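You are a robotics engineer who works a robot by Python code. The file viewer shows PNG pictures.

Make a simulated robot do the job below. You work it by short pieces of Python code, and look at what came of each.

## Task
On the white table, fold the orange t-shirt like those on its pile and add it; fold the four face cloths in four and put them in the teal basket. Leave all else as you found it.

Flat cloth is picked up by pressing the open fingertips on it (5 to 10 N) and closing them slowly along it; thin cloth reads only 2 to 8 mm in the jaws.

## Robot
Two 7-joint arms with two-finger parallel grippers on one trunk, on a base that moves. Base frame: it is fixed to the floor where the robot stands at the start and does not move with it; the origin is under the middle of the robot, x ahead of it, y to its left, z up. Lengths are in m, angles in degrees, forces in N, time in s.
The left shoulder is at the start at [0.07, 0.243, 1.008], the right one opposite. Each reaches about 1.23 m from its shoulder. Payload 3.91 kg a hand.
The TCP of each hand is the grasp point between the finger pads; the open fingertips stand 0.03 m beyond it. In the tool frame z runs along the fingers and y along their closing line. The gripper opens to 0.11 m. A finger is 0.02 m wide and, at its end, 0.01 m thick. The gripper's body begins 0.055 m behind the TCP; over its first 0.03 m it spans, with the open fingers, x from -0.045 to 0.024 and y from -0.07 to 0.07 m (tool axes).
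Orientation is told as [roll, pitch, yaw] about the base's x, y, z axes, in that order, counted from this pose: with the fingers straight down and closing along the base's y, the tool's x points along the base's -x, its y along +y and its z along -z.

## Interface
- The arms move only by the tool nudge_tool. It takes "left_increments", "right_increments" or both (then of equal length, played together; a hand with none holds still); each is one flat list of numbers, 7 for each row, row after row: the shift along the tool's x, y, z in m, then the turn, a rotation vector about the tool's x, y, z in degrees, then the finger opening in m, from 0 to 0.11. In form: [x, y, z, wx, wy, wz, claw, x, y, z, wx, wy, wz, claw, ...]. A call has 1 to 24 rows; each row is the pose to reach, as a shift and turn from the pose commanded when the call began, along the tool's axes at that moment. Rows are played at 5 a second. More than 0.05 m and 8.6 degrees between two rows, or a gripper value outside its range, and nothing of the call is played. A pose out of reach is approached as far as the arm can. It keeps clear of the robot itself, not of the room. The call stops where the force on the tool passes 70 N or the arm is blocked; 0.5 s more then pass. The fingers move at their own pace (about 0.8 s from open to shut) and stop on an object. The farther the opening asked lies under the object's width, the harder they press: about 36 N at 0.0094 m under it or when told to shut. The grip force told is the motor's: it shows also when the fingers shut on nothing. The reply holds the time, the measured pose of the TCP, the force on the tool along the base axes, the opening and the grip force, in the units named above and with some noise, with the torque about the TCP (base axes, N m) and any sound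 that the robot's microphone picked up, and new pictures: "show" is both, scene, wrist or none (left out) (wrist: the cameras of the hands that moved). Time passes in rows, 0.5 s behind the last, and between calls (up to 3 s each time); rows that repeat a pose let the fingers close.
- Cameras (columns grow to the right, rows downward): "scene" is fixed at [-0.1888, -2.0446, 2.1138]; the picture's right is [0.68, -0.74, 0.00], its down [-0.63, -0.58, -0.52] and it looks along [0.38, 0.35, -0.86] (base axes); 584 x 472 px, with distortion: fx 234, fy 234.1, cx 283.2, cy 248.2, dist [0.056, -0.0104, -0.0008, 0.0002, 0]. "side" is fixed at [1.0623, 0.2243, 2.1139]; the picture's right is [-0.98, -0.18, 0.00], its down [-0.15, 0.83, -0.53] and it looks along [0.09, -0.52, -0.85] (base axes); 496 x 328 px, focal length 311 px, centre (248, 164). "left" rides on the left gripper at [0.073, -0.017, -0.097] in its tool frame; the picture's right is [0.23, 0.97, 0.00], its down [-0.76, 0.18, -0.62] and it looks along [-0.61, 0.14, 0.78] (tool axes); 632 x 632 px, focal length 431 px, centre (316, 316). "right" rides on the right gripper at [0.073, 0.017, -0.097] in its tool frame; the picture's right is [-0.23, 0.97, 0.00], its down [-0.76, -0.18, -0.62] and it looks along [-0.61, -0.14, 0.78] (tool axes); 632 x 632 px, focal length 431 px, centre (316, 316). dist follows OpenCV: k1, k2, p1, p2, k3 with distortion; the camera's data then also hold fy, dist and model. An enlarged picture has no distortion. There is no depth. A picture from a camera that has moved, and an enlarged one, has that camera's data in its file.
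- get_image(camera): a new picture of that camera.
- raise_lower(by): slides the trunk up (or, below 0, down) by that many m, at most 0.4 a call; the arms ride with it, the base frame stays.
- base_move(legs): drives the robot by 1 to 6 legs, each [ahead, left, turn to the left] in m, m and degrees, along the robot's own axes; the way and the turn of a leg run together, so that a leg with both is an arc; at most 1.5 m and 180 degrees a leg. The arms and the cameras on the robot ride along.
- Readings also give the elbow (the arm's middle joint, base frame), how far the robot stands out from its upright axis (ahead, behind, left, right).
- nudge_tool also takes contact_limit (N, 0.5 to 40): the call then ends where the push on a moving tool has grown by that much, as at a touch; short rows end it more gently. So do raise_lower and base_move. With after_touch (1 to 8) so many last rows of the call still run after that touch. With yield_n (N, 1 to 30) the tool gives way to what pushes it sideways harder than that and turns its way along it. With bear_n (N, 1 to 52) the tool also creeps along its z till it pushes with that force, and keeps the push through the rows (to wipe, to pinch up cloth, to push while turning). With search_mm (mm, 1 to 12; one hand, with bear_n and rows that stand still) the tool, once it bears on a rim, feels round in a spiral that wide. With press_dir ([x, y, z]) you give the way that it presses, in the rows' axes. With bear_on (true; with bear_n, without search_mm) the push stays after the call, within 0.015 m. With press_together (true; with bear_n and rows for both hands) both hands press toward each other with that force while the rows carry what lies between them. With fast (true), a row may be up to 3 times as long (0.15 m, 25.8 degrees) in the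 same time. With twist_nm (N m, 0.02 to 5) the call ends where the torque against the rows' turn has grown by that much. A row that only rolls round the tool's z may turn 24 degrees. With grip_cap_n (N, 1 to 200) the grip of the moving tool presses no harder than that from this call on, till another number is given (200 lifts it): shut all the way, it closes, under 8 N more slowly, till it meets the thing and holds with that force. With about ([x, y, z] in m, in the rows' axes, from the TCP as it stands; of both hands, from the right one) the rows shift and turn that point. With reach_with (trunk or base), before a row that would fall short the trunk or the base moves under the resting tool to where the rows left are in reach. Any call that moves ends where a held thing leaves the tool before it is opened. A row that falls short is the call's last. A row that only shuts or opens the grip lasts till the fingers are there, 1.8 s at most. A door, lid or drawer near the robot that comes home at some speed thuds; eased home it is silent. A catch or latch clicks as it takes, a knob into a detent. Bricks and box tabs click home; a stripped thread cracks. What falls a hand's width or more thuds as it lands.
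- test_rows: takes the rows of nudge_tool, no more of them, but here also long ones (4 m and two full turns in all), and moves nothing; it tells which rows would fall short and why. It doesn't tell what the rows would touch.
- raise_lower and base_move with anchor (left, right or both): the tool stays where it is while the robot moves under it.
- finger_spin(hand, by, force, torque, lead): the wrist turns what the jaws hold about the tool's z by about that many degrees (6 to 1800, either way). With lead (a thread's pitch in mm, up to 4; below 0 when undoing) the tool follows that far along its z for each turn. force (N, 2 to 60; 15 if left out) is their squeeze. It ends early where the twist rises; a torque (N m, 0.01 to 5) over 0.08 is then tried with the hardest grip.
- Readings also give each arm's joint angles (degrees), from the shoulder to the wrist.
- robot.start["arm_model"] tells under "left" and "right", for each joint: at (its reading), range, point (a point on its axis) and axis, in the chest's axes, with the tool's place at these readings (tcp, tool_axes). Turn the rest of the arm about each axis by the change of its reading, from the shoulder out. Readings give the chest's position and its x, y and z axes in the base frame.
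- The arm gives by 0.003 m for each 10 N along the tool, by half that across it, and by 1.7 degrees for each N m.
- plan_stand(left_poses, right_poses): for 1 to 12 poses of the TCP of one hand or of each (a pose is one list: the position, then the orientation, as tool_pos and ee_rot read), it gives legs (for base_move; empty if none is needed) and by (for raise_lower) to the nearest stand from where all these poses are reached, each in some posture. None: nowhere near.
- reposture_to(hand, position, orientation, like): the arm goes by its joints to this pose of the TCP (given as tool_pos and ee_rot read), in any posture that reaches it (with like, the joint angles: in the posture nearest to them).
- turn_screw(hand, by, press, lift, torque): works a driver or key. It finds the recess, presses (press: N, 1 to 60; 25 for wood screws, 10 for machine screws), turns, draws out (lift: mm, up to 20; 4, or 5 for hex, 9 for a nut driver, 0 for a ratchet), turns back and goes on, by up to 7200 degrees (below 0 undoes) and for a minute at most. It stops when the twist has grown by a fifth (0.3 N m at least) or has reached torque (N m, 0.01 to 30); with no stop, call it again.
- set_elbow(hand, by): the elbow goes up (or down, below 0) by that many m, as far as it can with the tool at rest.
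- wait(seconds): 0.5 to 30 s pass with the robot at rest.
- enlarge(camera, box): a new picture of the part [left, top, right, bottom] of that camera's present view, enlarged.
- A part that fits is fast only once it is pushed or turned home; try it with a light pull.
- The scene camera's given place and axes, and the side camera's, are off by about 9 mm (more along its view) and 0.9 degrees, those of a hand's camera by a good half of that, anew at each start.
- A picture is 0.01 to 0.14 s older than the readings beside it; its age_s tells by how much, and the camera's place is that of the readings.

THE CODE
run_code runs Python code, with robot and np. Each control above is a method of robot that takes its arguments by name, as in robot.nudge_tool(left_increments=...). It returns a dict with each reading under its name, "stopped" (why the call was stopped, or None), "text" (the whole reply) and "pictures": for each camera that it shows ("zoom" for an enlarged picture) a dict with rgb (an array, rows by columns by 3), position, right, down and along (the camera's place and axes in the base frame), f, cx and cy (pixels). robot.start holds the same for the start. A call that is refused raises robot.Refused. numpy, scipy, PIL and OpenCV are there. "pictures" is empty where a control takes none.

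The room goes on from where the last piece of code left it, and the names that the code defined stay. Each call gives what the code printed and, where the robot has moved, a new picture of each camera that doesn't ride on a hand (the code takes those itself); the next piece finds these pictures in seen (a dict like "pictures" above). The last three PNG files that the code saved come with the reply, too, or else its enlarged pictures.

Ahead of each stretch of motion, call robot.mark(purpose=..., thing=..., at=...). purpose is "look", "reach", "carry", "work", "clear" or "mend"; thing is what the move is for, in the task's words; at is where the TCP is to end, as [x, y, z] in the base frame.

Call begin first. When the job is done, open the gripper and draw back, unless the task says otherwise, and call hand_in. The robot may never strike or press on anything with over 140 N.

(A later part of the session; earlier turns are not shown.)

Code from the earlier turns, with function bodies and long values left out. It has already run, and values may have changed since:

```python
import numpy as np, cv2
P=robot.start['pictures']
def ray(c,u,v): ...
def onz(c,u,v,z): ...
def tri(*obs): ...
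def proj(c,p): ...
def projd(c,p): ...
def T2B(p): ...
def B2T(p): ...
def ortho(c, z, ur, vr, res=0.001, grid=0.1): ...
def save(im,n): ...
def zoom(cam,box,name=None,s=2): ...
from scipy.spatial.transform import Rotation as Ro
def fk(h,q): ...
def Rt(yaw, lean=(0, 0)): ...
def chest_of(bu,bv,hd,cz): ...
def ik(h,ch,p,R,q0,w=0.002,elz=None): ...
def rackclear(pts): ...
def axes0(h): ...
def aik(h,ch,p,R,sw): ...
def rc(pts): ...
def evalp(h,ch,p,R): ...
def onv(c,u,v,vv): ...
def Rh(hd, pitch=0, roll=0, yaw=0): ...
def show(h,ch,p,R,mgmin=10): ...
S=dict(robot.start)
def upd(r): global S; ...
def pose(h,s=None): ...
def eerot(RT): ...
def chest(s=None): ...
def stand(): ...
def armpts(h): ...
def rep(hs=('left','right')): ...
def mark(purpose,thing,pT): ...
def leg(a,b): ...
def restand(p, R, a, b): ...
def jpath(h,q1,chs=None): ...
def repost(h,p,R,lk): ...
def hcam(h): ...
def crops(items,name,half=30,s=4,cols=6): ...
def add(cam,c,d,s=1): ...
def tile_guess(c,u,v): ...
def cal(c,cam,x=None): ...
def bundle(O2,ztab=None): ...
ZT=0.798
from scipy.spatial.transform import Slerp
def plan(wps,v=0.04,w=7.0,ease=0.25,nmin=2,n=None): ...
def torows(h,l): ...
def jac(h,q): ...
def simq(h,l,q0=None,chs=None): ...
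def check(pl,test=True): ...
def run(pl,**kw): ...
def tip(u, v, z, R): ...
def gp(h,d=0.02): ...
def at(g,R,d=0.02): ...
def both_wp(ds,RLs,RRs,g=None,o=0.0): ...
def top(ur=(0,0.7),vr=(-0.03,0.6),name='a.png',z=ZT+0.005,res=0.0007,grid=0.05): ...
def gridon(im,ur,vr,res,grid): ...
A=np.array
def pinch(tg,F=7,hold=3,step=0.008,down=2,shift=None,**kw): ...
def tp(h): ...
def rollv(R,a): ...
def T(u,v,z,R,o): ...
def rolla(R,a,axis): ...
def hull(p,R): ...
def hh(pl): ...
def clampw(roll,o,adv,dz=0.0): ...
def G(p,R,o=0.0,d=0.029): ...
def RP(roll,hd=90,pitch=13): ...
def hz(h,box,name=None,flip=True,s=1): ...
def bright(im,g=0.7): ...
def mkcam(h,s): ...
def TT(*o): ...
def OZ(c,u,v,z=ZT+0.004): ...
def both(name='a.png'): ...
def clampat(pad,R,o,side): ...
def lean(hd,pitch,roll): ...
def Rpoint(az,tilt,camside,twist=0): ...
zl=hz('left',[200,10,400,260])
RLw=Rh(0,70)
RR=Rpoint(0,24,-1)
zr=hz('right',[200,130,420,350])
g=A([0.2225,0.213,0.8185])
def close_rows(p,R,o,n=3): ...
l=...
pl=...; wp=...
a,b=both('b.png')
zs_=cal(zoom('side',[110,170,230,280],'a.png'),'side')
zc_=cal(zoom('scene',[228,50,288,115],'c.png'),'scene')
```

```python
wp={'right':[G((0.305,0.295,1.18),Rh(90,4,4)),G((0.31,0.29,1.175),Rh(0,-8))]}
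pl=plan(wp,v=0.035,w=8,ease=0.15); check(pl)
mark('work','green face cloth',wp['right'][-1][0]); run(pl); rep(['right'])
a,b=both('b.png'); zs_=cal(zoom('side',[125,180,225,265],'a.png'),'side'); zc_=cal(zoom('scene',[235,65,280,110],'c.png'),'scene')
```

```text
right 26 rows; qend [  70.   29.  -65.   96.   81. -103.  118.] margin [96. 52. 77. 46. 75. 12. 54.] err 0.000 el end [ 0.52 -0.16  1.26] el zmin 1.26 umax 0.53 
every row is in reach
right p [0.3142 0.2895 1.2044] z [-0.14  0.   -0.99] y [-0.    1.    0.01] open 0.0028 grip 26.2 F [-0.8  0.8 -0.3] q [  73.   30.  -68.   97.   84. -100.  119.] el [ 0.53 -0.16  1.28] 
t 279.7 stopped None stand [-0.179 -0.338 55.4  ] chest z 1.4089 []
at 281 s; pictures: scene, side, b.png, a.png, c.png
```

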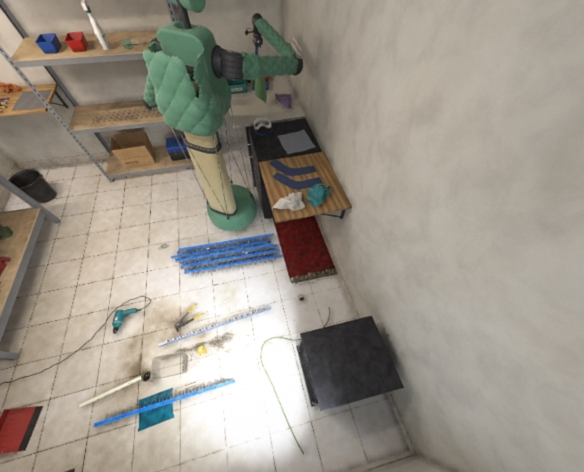

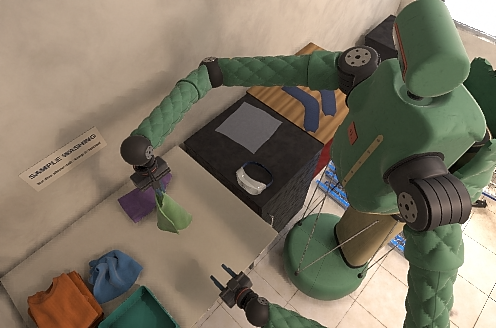

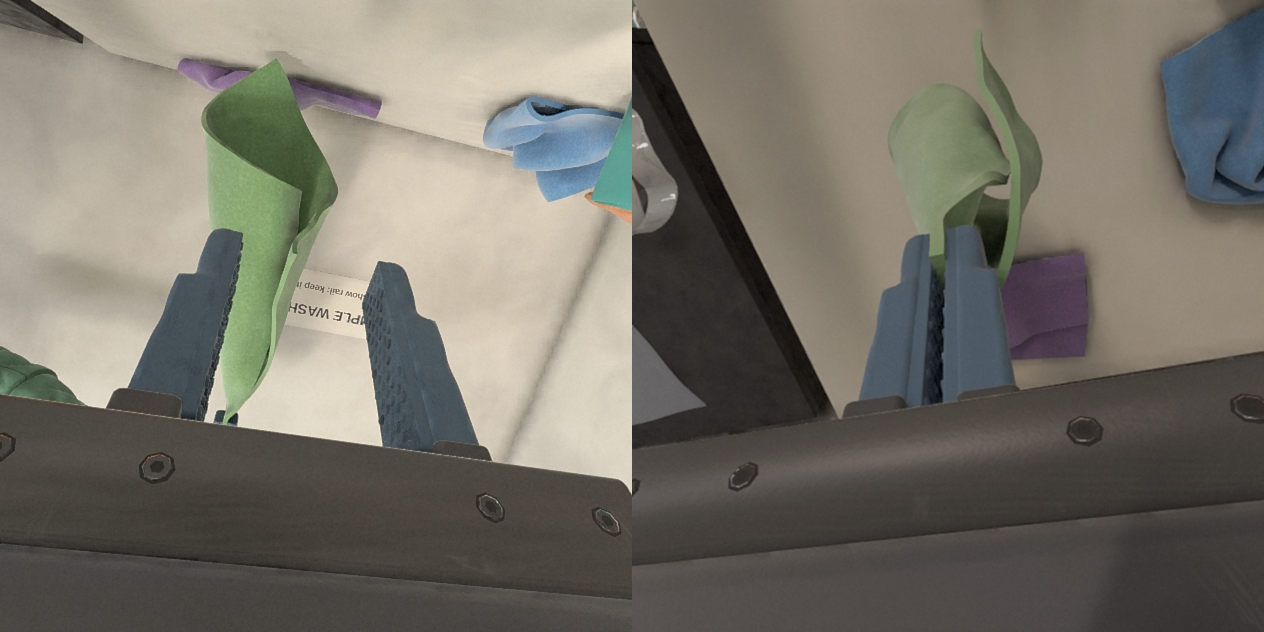

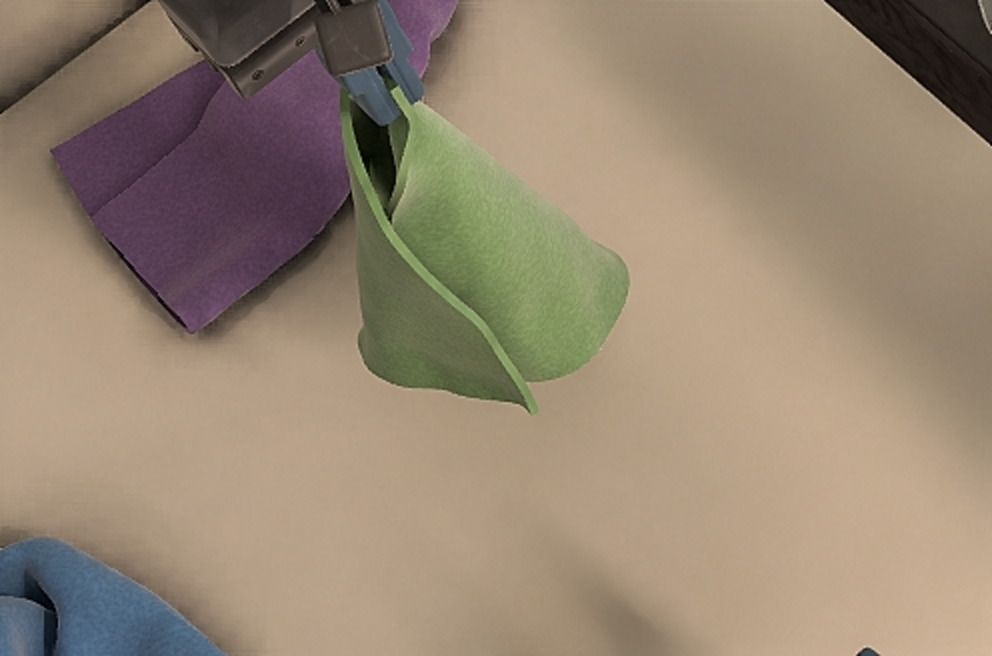

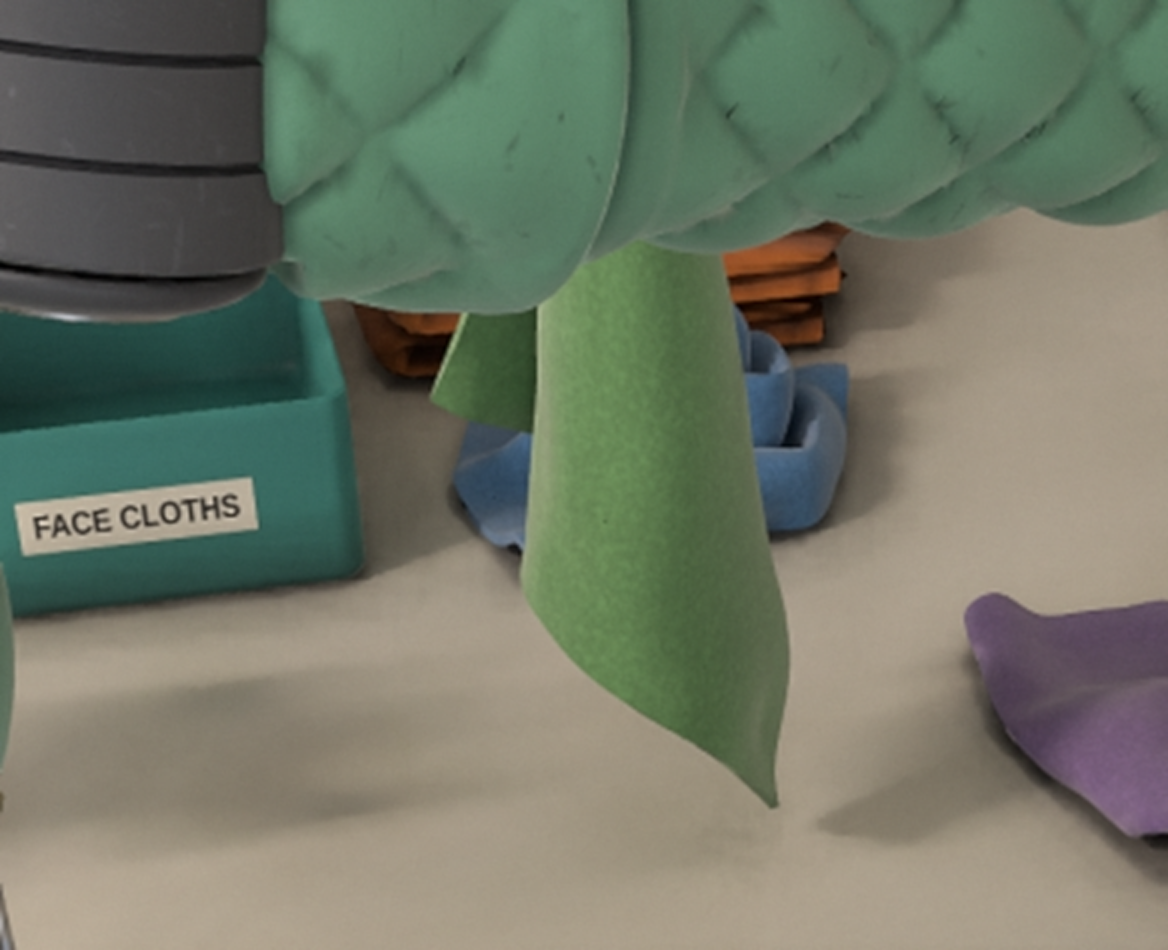

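```python
import inspect
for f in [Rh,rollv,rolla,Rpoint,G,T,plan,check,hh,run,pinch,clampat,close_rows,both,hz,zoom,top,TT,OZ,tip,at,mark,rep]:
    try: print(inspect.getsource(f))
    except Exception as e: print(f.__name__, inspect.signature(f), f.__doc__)
rep(['left','right'])
a,b=both('g0')
```

```text
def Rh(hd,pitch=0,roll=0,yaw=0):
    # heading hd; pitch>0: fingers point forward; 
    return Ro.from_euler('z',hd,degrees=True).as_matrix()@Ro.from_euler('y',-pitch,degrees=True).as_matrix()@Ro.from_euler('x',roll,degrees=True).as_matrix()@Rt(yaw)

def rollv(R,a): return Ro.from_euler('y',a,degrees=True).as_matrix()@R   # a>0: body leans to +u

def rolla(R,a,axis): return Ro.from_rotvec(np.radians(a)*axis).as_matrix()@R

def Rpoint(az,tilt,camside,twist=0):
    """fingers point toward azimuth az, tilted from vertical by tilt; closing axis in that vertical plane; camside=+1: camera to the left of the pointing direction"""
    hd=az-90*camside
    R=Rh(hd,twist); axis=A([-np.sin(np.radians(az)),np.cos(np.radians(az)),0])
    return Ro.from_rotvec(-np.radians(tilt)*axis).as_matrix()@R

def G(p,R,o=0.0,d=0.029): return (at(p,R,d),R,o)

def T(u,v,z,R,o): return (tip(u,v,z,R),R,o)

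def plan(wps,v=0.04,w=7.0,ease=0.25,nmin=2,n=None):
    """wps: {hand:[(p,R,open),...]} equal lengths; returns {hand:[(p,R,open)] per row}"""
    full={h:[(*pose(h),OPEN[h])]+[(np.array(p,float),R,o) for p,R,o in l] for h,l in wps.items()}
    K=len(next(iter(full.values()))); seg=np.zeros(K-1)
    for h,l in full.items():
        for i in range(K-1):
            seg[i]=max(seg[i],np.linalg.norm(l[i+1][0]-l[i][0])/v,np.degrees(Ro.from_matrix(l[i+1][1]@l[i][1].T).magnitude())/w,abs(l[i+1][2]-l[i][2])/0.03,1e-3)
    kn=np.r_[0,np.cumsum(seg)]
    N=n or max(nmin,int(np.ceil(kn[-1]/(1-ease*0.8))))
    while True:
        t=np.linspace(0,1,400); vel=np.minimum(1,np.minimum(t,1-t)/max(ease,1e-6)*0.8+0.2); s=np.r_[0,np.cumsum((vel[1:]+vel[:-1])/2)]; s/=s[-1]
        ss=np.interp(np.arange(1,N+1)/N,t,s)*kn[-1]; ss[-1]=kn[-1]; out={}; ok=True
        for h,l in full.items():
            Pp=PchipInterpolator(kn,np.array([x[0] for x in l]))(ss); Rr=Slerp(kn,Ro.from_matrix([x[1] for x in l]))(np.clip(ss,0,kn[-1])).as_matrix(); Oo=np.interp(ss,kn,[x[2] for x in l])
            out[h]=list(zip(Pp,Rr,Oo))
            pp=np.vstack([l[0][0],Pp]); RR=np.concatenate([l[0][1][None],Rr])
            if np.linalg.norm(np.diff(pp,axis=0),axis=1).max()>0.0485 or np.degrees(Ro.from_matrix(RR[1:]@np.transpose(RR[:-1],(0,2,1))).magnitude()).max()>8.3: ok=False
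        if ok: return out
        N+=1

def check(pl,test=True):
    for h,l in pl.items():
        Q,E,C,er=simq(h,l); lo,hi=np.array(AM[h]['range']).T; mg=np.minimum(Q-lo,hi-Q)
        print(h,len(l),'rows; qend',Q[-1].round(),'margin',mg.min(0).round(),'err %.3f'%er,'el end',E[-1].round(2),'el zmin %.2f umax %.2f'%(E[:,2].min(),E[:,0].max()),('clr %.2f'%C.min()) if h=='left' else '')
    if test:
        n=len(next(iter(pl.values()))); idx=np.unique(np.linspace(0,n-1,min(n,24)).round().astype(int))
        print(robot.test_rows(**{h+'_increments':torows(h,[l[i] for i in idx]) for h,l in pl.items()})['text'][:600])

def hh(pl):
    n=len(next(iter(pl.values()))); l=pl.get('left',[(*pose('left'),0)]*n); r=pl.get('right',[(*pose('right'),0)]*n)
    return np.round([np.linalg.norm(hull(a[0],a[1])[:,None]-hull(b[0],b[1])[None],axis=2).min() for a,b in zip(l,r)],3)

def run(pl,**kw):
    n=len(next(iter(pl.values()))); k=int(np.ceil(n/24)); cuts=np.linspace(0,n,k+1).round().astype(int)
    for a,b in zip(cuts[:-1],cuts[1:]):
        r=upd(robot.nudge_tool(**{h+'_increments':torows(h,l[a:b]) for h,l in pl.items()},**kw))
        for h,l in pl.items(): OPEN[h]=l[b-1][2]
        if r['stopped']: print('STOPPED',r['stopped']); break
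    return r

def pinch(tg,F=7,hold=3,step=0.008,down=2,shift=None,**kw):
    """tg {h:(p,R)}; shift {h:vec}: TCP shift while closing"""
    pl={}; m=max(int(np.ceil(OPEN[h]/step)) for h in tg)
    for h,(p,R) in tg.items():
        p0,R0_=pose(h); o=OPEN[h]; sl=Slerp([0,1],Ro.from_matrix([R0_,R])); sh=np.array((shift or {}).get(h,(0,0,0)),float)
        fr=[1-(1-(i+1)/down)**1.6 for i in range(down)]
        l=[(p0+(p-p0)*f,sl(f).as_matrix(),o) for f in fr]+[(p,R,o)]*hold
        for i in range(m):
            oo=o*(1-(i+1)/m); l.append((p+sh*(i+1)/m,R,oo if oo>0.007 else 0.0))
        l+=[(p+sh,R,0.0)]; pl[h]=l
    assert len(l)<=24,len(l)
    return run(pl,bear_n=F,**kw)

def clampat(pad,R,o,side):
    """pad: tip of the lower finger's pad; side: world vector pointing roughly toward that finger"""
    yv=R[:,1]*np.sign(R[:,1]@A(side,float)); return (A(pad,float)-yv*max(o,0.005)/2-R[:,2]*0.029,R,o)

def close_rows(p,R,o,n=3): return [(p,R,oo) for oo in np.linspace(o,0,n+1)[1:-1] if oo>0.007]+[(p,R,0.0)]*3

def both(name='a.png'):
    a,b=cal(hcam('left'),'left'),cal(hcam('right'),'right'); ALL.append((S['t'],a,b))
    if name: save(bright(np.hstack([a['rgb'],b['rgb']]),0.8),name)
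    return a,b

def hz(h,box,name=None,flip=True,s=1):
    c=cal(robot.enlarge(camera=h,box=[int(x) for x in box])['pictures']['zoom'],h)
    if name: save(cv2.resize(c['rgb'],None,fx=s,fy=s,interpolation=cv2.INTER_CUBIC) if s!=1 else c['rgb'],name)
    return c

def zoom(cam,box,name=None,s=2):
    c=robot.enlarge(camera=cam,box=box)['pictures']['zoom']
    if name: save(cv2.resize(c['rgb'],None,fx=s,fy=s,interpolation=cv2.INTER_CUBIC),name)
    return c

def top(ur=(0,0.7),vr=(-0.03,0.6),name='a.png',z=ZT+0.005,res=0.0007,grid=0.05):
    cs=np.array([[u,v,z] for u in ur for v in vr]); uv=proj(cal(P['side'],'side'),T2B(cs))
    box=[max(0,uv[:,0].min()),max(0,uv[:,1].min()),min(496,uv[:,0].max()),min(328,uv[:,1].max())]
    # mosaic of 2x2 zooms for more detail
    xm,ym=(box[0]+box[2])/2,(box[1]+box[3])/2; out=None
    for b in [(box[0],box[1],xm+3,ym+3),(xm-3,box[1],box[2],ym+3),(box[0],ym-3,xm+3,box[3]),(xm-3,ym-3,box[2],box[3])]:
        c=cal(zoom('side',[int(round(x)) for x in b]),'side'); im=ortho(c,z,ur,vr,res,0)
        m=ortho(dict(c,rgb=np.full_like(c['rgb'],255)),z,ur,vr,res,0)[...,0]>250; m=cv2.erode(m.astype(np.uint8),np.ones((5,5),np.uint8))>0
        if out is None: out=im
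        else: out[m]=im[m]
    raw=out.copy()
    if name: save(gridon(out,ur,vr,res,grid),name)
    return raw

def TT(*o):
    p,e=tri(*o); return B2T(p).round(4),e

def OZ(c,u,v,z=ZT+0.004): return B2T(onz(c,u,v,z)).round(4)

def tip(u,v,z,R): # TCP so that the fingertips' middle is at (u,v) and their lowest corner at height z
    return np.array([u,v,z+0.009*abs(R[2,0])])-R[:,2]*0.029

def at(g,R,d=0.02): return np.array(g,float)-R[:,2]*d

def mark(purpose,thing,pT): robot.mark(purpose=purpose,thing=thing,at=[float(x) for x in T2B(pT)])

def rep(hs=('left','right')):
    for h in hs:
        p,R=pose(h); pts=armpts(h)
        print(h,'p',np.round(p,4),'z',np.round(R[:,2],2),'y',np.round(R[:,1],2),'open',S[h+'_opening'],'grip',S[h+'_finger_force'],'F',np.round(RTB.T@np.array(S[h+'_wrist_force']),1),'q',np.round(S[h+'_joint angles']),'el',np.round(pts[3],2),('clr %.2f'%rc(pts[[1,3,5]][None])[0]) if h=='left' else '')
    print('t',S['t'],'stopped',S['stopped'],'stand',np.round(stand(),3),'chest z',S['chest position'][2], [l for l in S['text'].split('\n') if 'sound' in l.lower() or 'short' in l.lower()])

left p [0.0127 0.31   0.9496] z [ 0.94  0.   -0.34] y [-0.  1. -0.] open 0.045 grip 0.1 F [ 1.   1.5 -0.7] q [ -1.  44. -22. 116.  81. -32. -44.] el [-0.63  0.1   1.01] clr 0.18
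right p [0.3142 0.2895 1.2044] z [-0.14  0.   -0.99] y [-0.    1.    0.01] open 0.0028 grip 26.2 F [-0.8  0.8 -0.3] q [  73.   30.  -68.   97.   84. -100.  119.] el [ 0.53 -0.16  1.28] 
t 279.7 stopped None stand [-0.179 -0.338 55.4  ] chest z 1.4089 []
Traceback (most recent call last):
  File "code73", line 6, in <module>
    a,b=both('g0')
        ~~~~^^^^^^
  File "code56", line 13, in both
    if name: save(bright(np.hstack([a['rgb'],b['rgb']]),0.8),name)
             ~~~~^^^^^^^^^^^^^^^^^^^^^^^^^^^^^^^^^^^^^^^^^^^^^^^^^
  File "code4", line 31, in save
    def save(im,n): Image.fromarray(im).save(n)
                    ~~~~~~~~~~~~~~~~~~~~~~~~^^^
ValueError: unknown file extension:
at 282 s; pictures: none, as the robot has not moved
```

```python
a,b=both('a.png')
zs_=cal(zoom('side',[330,70,470,210],'b.png'),'side')
zc_=cal(zoom('scene',[190,40,330,180],'c.png'),'scene')
print(zs_['rgb'].shape, zc_['rgb'].shape)
for p in [(0.314,0.29,1.2),(0.24,0.32,0.93)]:
    print(proj(cal(P['side'],'side'),T2B(A([p]))), proj(cal(P['scene'],'scene'),T2B(A([p]))))
```

```text
(328, 496, 3) (475, 584, 3)
[[159.5141 188.7222]] [[257.6198  59.9932]]
[[181.409  237.4512]] [[252.0646  92.8863]]
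at 282 s; pictures: a.png, b.png, c.png
```

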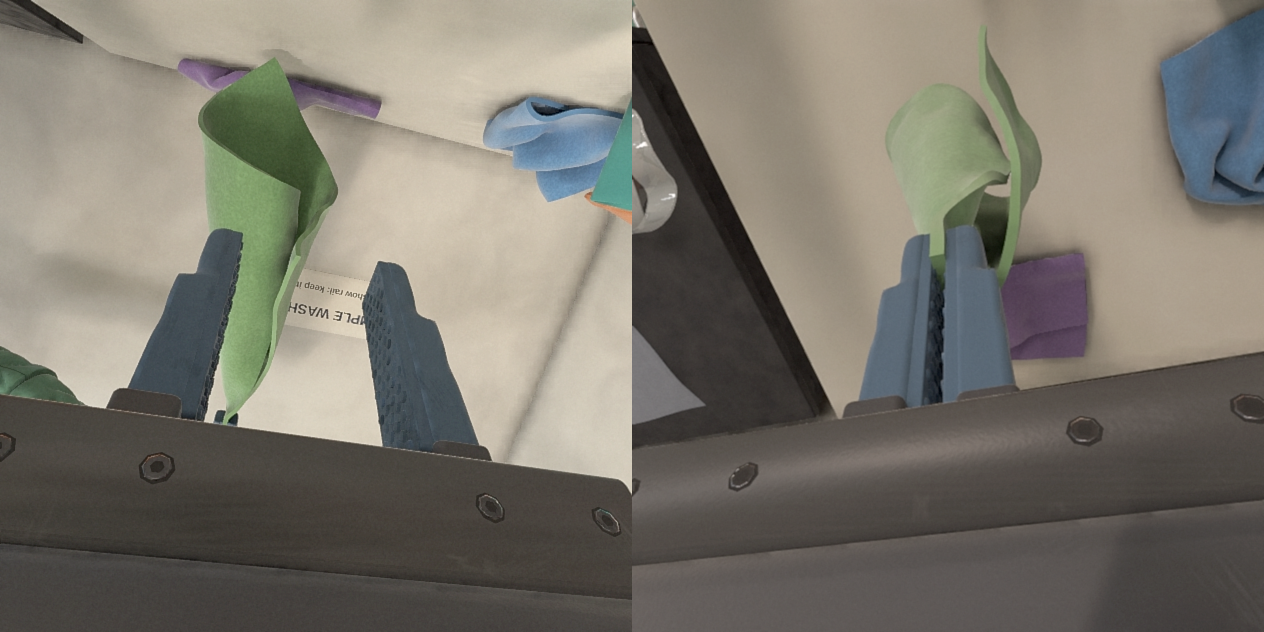

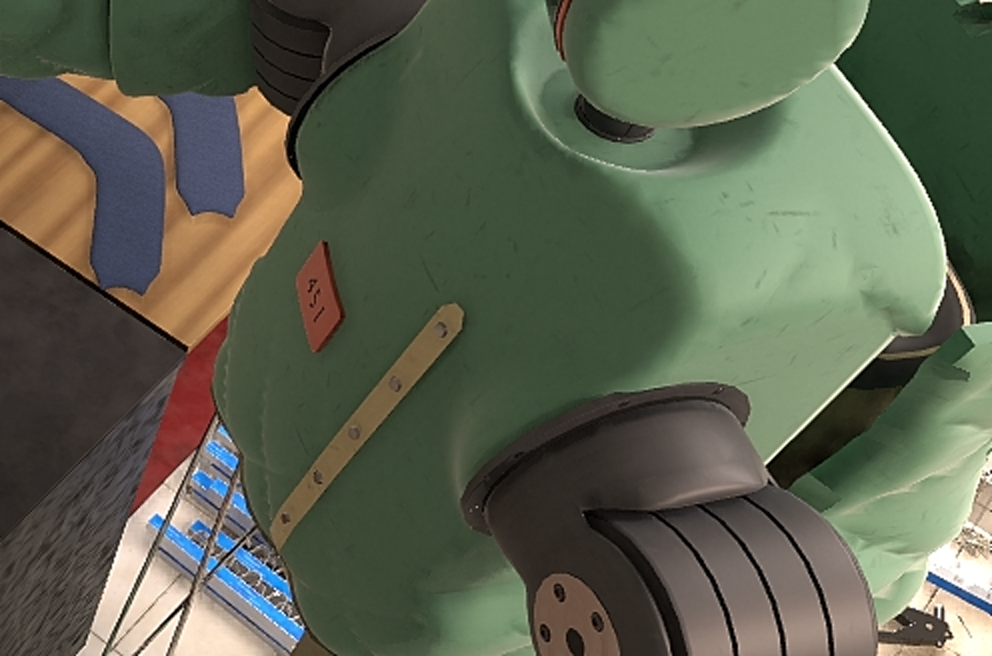

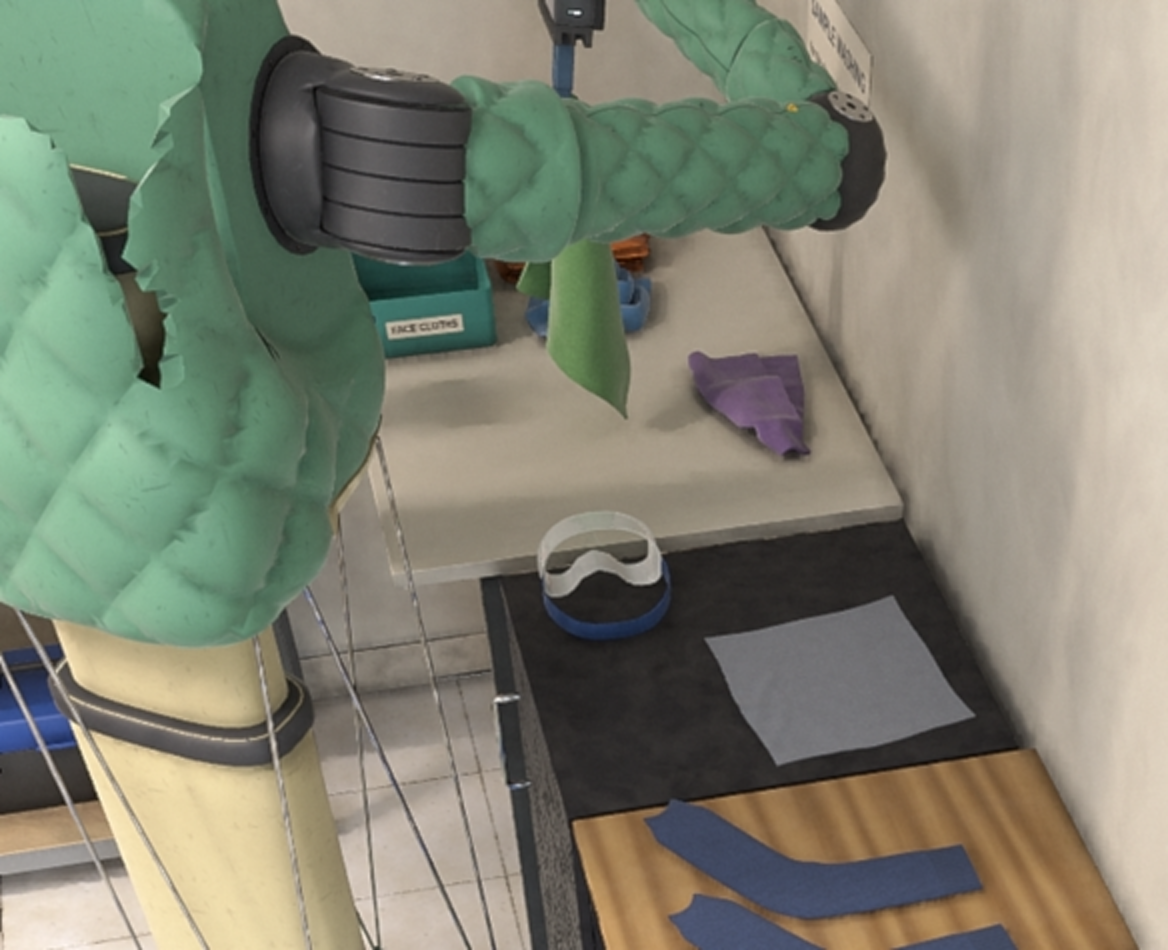

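```python
zs_=cal(zoom('side',[125,180,225,266],'a.png'),'side')
zc_=cal(zoom('scene',[228,55,288,105],'b.png'),'scene')
zl=hz('left',[190,40,410,300],'c.png',s=1.5)
```

```text
at 282 s; pictures: a.png, b.png, c.png
```

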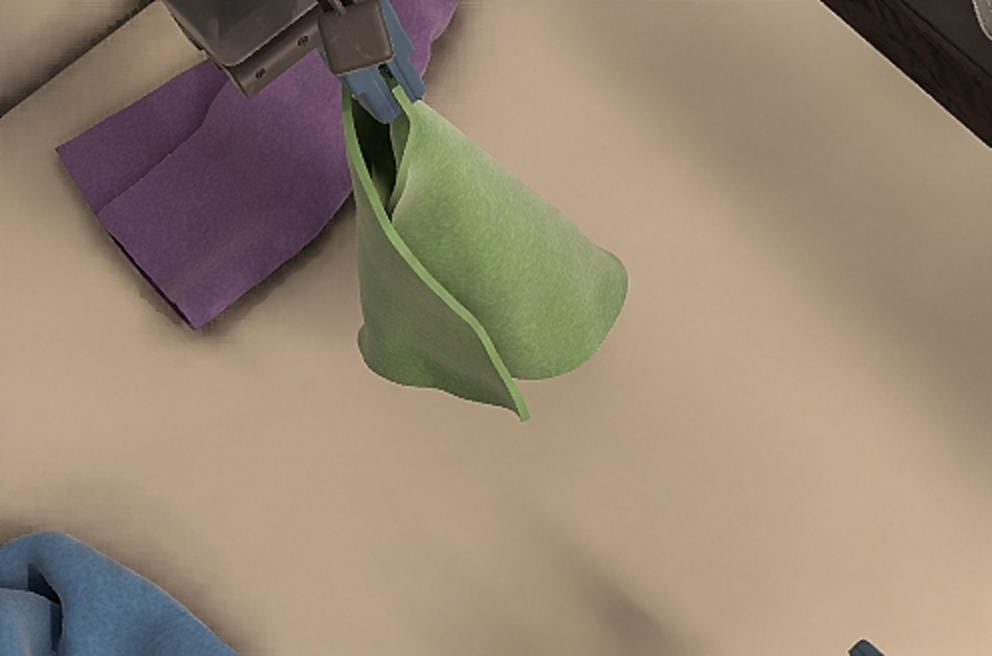

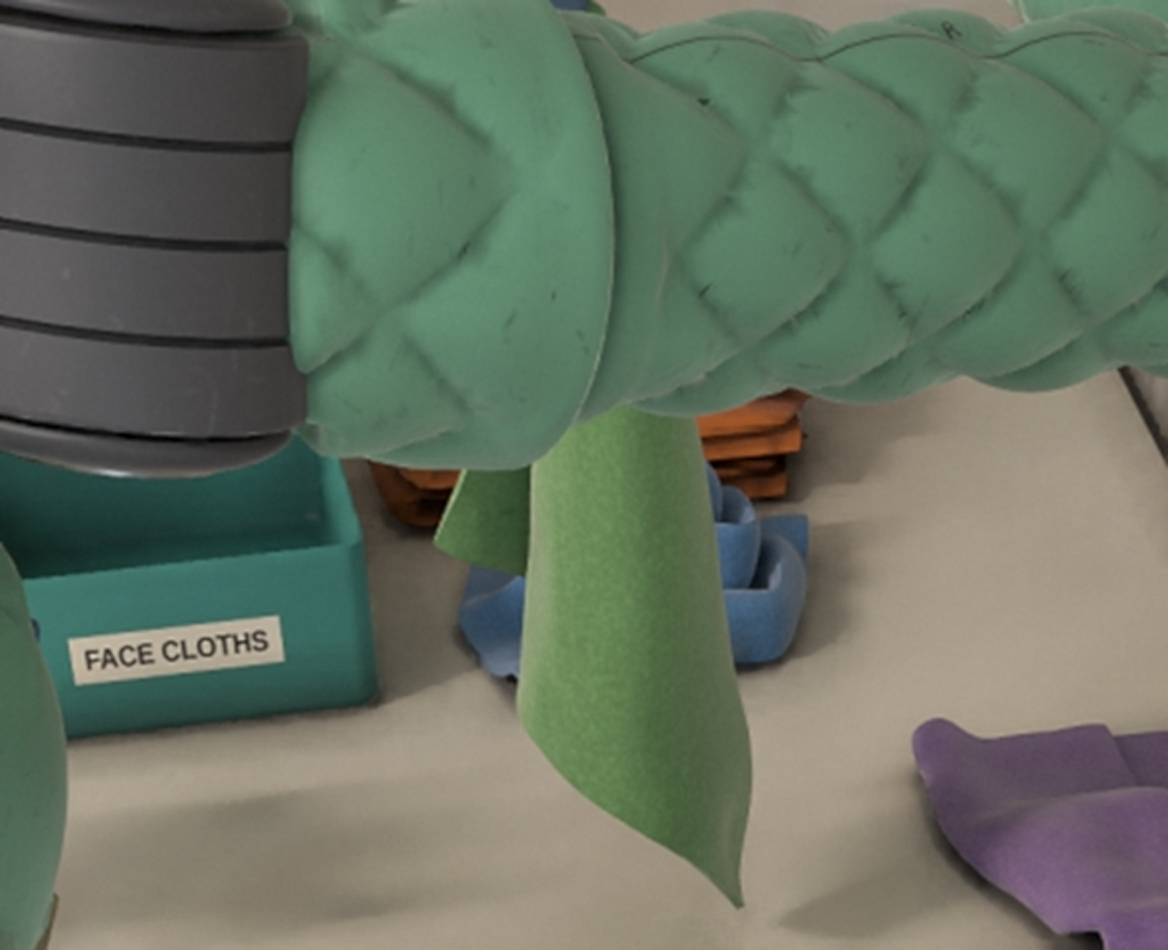

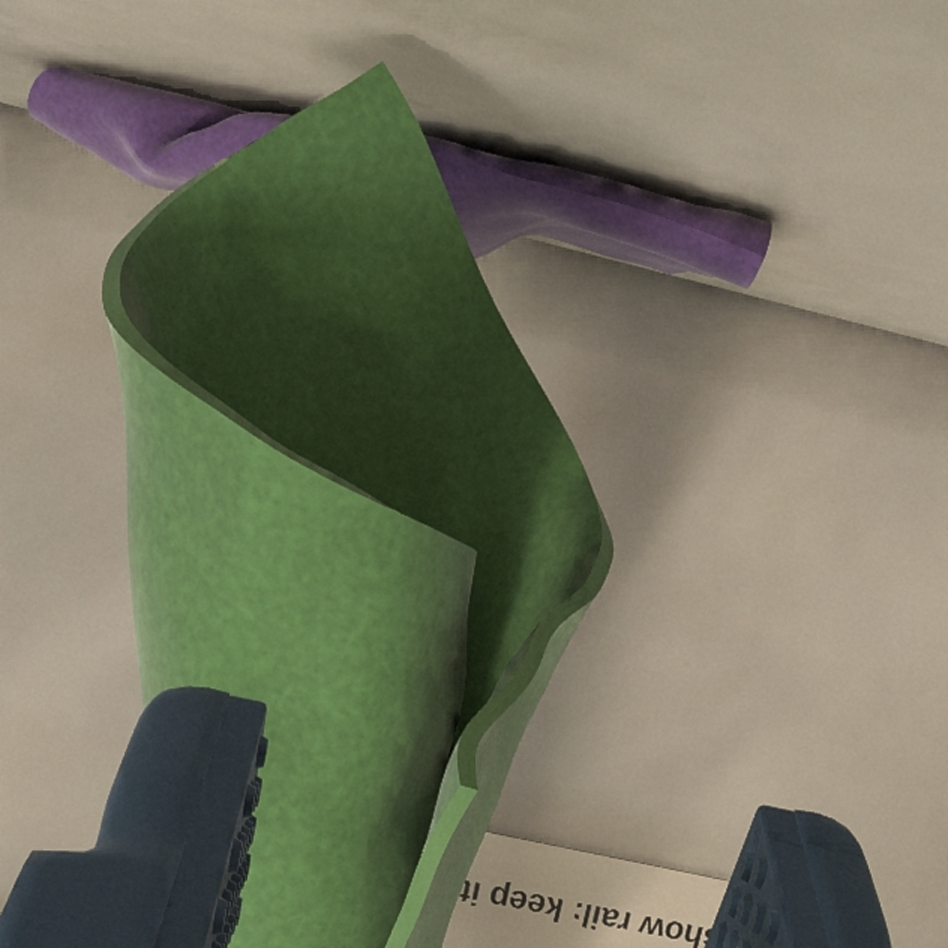

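```python
oA=[(zs_,525/2,418/2),(zc_,435/2,543/2),(zl,467/1.5,788/1.5),(b,982-632,27)]
print(TT(*oA)); print(TT(*oA[:2]),TT(*oA[2:]),TT(oA[0],oA[2]),TT(oA[1],oA[2]))
print('bottom',TT((zc_,741/2,907/2),(zl,383/1.5,63/1.5)))
# kink on the B-A edge
print('kink',TT((zs_,475/2,322/2),(b,988-632,75)))
pA=TT(*oA)[0]
print(np.linalg.norm(pA-tp('right')), tp('right'))
```

```text
(array([0.2375, 0.3238, 0.9712]), [0.0012, 0.0024, 0.0014, 0.0019])
(array([0.2371, 0.324 , 0.9707]), [0.0018, 0.0018]) (array([0.2388, 0.3238, 0.9721]), [0.0014, 0.0014]) (array([0.2383, 0.3247, 0.9722]), [0.0004, 0.0004]) (array([0.2352, 0.3245, 0.9707]), [0.0009, 0.0009])
bottom (array([0.3664, 0.2756, 0.8116]), [0.0006, 0.0006])
kink (array([0.2649, 0.3179, 1.0404]), [0.0007, 0.0007])
0.2196771646175015 [0.3102 0.2897 1.1757]
at 282 s; pictures: none, as the robot has not moved
```

```python
for z in (0.92,0.93,0.94,0.95):
    c_=OZ(zl,476/1.5,549/1.5,z); print('C?',c_,np.linalg.norm(c_-tp('right')).round(3))
RL=Rh(0,70); g=A([0.266,0.3255,0.975])
pl=plan({'left':[G(g-RL[:,2]*0.07,RL,0.038),G(g,RL,0.036)]},v=0.04)
check(pl); print(hh(pl))
```

```text
C? [0.187  0.3132 0.92  ] 0.285
C? [0.4487 0.3305 0.93  ] 0.285
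C? [0.7104 0.3477 0.94  ] 0.468
C? [0.9721 0.365  0.95  ] 0.703
left 8 rows; qend [ 20.  25. -33. 103.  61. -40. -29.] margin [ 68.  48. 114.  28.  85.  74. 131.] err 0.000 el end [-0.4   0.15  0.95] el zmin 0.95 umax -0.40 clr 0.19
every row is in reach
[0.324 0.291 0.255 0.224 0.199 0.169 0.152 0.147]
at 282 s; pictures: scene, side
```

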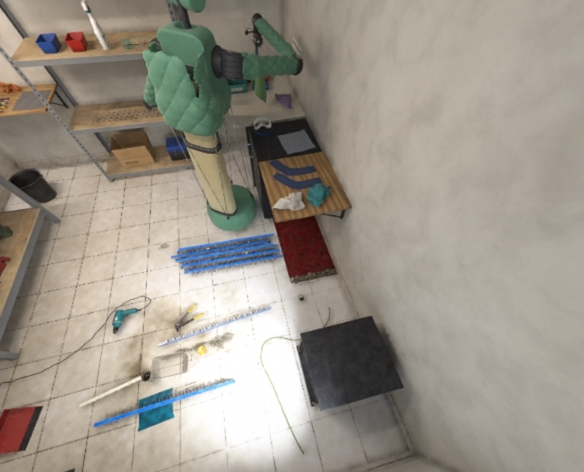

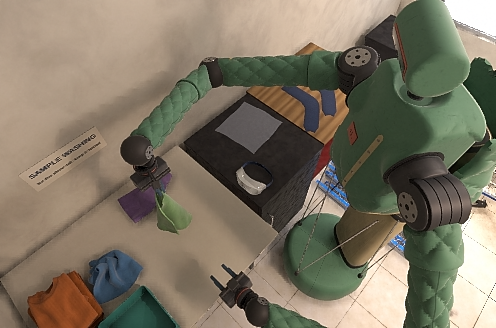

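```python
mark('reach','green face cloth',pl['left'][-1][0])
run(pl); rep(['left'])
a,b=both('a.png'); zs_=cal(zoom('side',[140,185,220,260],'b.png'),'side')
```

```text
left p [0.2385 0.3247 0.984 ] z [ 0.94 -0.   -0.34] y [-0.  1. -0.] open 0.0369 grip 0.1 F [ 0.9  1.5 -0.9] q [ 19.  25. -32. 104.  60. -40. -29.] el [-0.4   0.14  0.95] clr 0.25
t 284.6 stopped None stand [-0.179 -0.338 55.4  ] chest z 1.4084 []
at 285 s; pictures: scene, side, a.png, b.png
```

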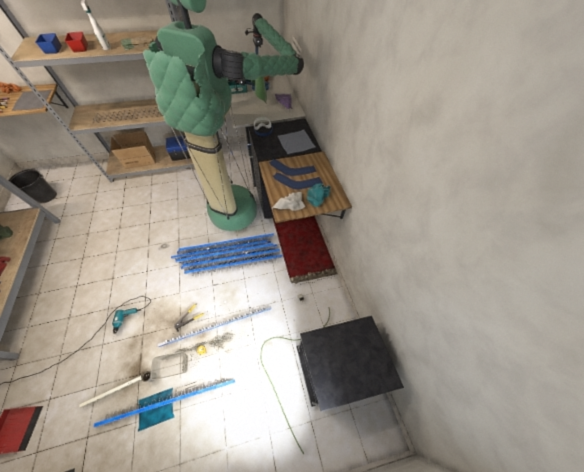

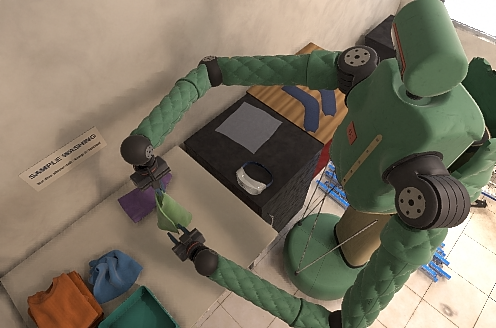

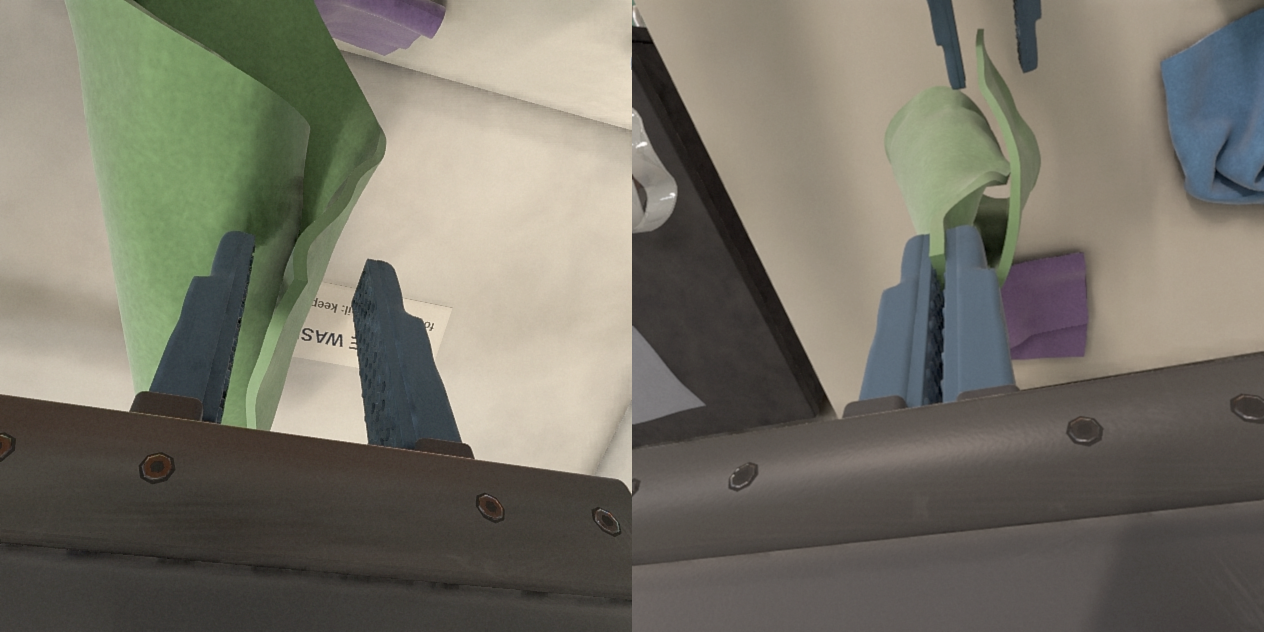

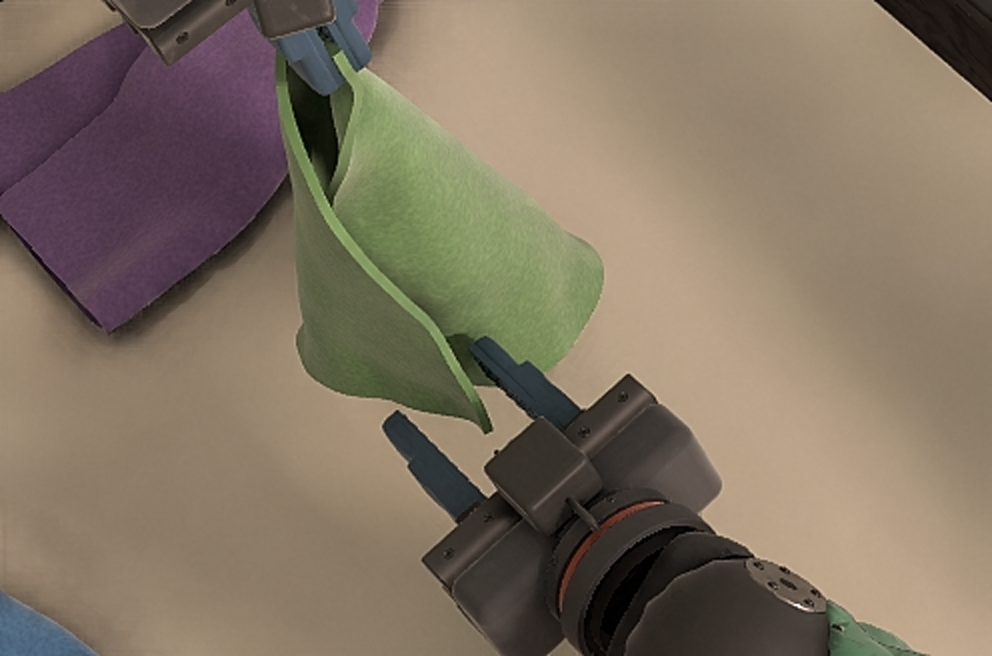

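```python
p,R=pose('left'); p=pl['left'][-1][0]; R=RL
run({'left':close_rows(p,R,0.036)}); rep(['left'])
def spread(gl,gr,Rl,Rr_fn,K=6,bulge=0.02):
    l0,r0=tp('left'),tp('right'); d0=r0-l0; d1=A(gr)-A(gl); m0=(l0+r0)/2; m1=(A(gr)+A(gl))/2
    sl=Slerp([0,1],Ro.from_matrix([pose('left')[1],Rl])); L=[];Rr=[]
    for s in np.arange(1,K+1)/K:
        d=d0*(1-s)+d1*s; d*=(np.linalg.norm(d0)*(1-s**2)+np.linalg.norm(d1)*s**2)/np.linalg.norm(d)
        m=m0*(1-s)+m1*s+A([0,0,bulge*np.sin(np.pi*s)])
        L.append(G(m-d/2,sl(s).as_matrix())); Rr.append(G(m+d/2,Rr_fn(s)))
    return {'left':L,'right':Rr}
for lean in (15,25):
    pl=plan(spread((0.10,0.16,1.10),(0.332,0.16,1.10),Rh(0,3),lambda s: rollv(Rh(180*s),8+(lean-8)*s)),v=0.04,w=7.5)
    check(pl); print(hh(pl).min())
```

```text
left p [0.2384 0.3263 0.9852] z [ 0.94 -0.   -0.35] y [-0.  1. -0.] open 0.0028 grip 36.3 F [ 0.9  1.6 -0.8] q [ 19.  25. -32. 104.  60. -40. -28.] el [-0.4   0.15  0.95] clr 0.25
t 286.3 stopped None stand [-0.179 -0.338 55.4  ] chest z 1.4084 []
left 30 rows; qend [  40.   25.  -46.  128.   57. -123.   18.] margin [ 86.  48. 101.  16. 104.  -8. 144.] err 0.000 el end [-0.31  0.26  1.04] el zmin 0.95 umax -0.31 clr 0.21
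right 30 rows; qend [ 65.  45. -69. 109.  88. -91. -63.] margin [97. 54. 78. 35. 75. 15. 56.] err 0.000 el end [ 0.57 -0.3   1.25] el zmin 1.25 umax 0.57 
every row is in reach
0.123
left 31 rows; qend [  40.   25.  -46.  128.   57. -123.   18.] margin [ 86.  48. 101.  16. 104.  -8. 144.] err 0.000 el end [-0.31  0.26  1.04] el zmin 0.95 umax -0.31 clr 0.21
right 31 rows; qend [ 60.  45. -63. 106.  95. -91. -67.] margin [97. 54. 78. 38. 69. 15. 56.] err 0.000 el end [ 0.56 -0.32  1.22] el zmin 1.22 umax 0.56 
every row is in reach
0.125
at 287 s; pictures: scene, side
```

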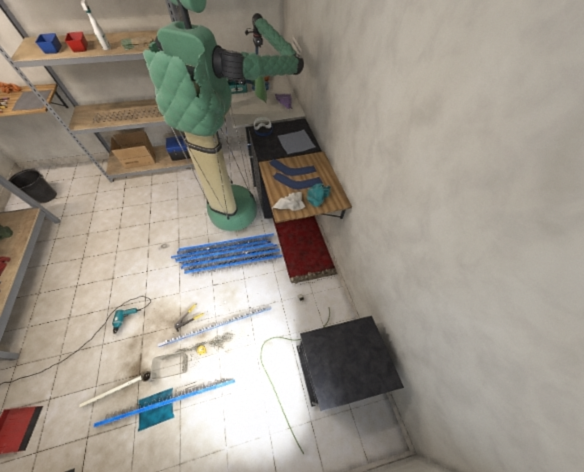

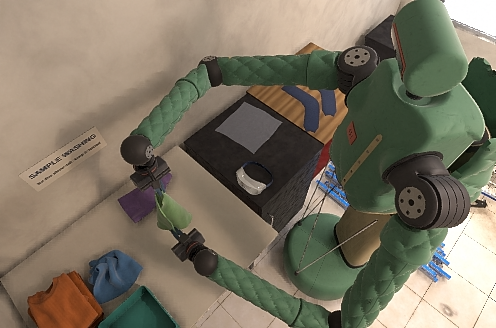

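```python
UX=A([1.,0,0]); VY=A([0,1.,0])
def LV(R,a): return rolla(R,a,UX)   # a>0: fingers point +v, body leans -v
v0=0.17; uL,uR=0.10,0.332
def zl(v,z,a,pl_=8,pr=22,uL_=None,uR_=None,hdr=180):
    return G((uL_ or uL,v,z),LV(Rh(0,pl_),a)),G((uR_ or uR,v,z),LV(rollv(Rh(hdr),pr),a))
w=spread((uL,v0-0.01,1.09),(uR,v0-0.01,1.09),LV(Rh(0,10),14),lambda s: LV(rollv(Rh(180*s),8+14*s),14*s))
pl=plan(w,v=0.04,w=7.5); check(pl); print(hh(pl).min())
seq=[zl(v0+0.025,ZT+0.225,8),zl(v0+0.15,ZT+0.105,0),zl(v0+0.10,ZT+0.085,20),zl(v0+0.05,ZT+0.05,40),zl(v0+0.025,ZT+0.022,50)]
w2={'left':w['left']+[s[0] for s in seq],'right':w['right']+[s[1] for s in seq]}
pl2=plan(w2); check(pl2,False)
for h in pl2: print(simq(h,pl2[h])[0][::4].round())
```

```text
left 31 rows; qend [  35.   25.  -48.  134.   36. -122.   10.] margin [ 85.  48.  99.  10. 104.  -7. 144.] err 0.000 el end [-0.33  0.24  1.01] el zmin 0.95 umax -0.33 clr 0.23
right 31 rows; qend [ 59.  50. -65. 113.  88. -77. -71.] margin [97. 54. 78. 31. 76. 16. 56.] err 0.000 el end [ 0.57 -0.36  1.23] el zmin 1.23 umax 0.57 
right hand would fall short: row 23, 24 (row 23: joint 3, 7 at its end (1 is at the shoulder); short by 0.003 m and 93.0 degrees; another posture of the arm reaches the last pose; with reach_with the robot looks for a place from which the rows are in reach)
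0.131
left 52 rows; qend [ 23.  29. -71. 114. -20. -98.   9.] margin [ 85.  48.  76.  10. 104.  -6. 144.] err 0.000 el end [-0.41  0.16  0.96] el zmin 0.95 umax -0.33 clr 0.21
right 52 rows; qend [  33.   47.  -66.   99.   77.  -26. -105.] margin [97. 50. 74. 31. 76. 16. 56.] err 0.000 el end [ 0.5  -0.43  1.09] el zmin 1.09 umax 0.57 
[[  20.   25.  -33.  104.   60.  -41.  -28.]
 [  19.   26.  -32.  107.   55.  -45.  -24.]
 [  19.   27.  -33.  111.   49.  -52.  -17.]
 [  20.   28.  -33.  117.   43.  -62.  -11.]
 [  22.   30.  -35.  123.   39.  -74.   -5.]
 [  25.   30.  -38.  128.   37.  -86.   -0.]
 [  29.   29.  -41.  131.   36.  -99.    4.]
 [  32.   28.  -45.  133.   36. -111.    7.]
 [  35.   25.  -48.  133.   37. -121.   10.]
 [  29.   31.  -44.  117.   42. -104.   -2.]
 [  28.   32.  -47.  112.   33.  -96.   -5.]
 [  25.   32.  -59.  118.    7.  -97.    2.]
 [  23.   30.  -67.  116.  -12.  -97.    7.]]
[[ 73.  31. -69.  96.  84. -99. 116.]
 [ 73.  32. -68.  97.  84. -99. 106.]
 [ 73.  34. -68.  99.  86. -97.  89.]
 [ 72.  37. -67. 102.  87. -95.  65.]
 [ 70.  40. -66. 104.  87. -92.  38.]
 [ 67.  42. -65. 106.  88. -89.  10.]
 [ 65.  45. -65. 108.  88. -85. -18.]
 [ 62.  48. -65. 111.  88. -81. -45.]
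 [ 59.  49. -65. 112.  88. -77. -71.]
 [ 59.  34. -71.  89.  85. -80. -77.]
 [ 55.  32. -72.  84.  81. -71. -82.]
 [ 45.  42. -68.  96.  75. -50. -88.]
 [ 37.  46. -66.  99.  74. -34. -97.]]
at 287 s; pictures: scene, side
```

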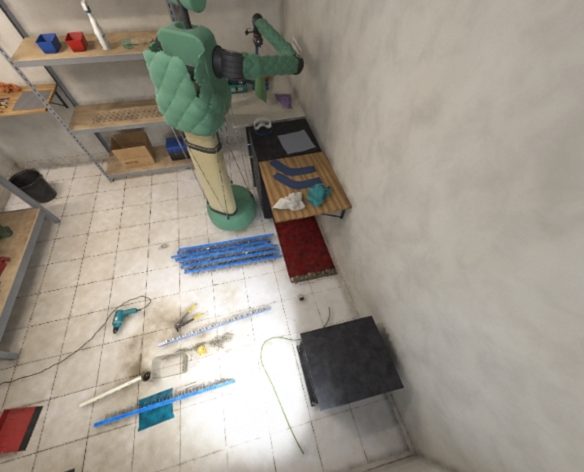

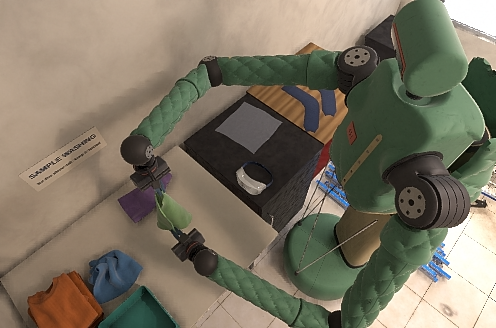

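```python
v0=0.215; uL,uR=0.125,0.357
w=spread((uL,v0-0.005,1.072),(uR,v0-0.005,1.072),LV(Rh(0,13),10),lambda s: LV(rollv(Rh(180*s),8+14*s),10*s),bulge=0.035)
pl=plan(w,v=0.04,w=7.5); check(pl,False); print(hh(pl).min())
Q=simq('left',pl['left'])[0]
if Q[:,5].min()>-114:
    mark('work','green face cloth',pl['left'][-1][0])
    run(pl); rep()
    a,b=both('a.png'); zs_=cal(zoom('side',[135,160,255,275],'b.png'),'side'); zc_=cal(zoom('scene',[225,60,295,115],'c.png'),'scene')
```

```text
left 31 rows; qend [  36.   28.  -46.  127.   41. -112.    7.] margin [ 86.  48. 101.  17. 104.   3. 144.] err 0.000 el end [-0.35  0.25  1.03] el zmin 0.95 umax -0.35 clr 0.22
right 31 rows; qend [ 61.  44. -65. 103.  88. -81. -74.] margin [97. 54. 78. 41. 75. 16. 56.] err 0.000 el end [ 0.56 -0.31  1.22] el zmin 1.22 umax 0.56 
0.132
left p [0.1179 0.2049 1.0997] z [ 0.23  0.17 -0.96] y [0.   0.98 0.18] open 0.0028 grip 36.7 F [-0.3  0.8 -0.7] q [  44.   34.  -55.  129.   47. -106.   15.] el [-0.37  0.3   1.09] clr 0.17
right p [0.3682 0.205  1.0987] z [-0.37  0.16 -0.92] y [ 0.   -0.99 -0.17] open 0.0028 grip 26.1 F [-0.5  1.   0.3] q [ 61.  44. -65. 104.  88. -82. -73.] el [ 0.56 -0.31  1.22] 
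t 295.2 stopped None stand [-0.179 -0.338 55.4  ] chest z 1.4071 []
at 296 s; pictures: scene, side, a.png, b.png, c.png
```

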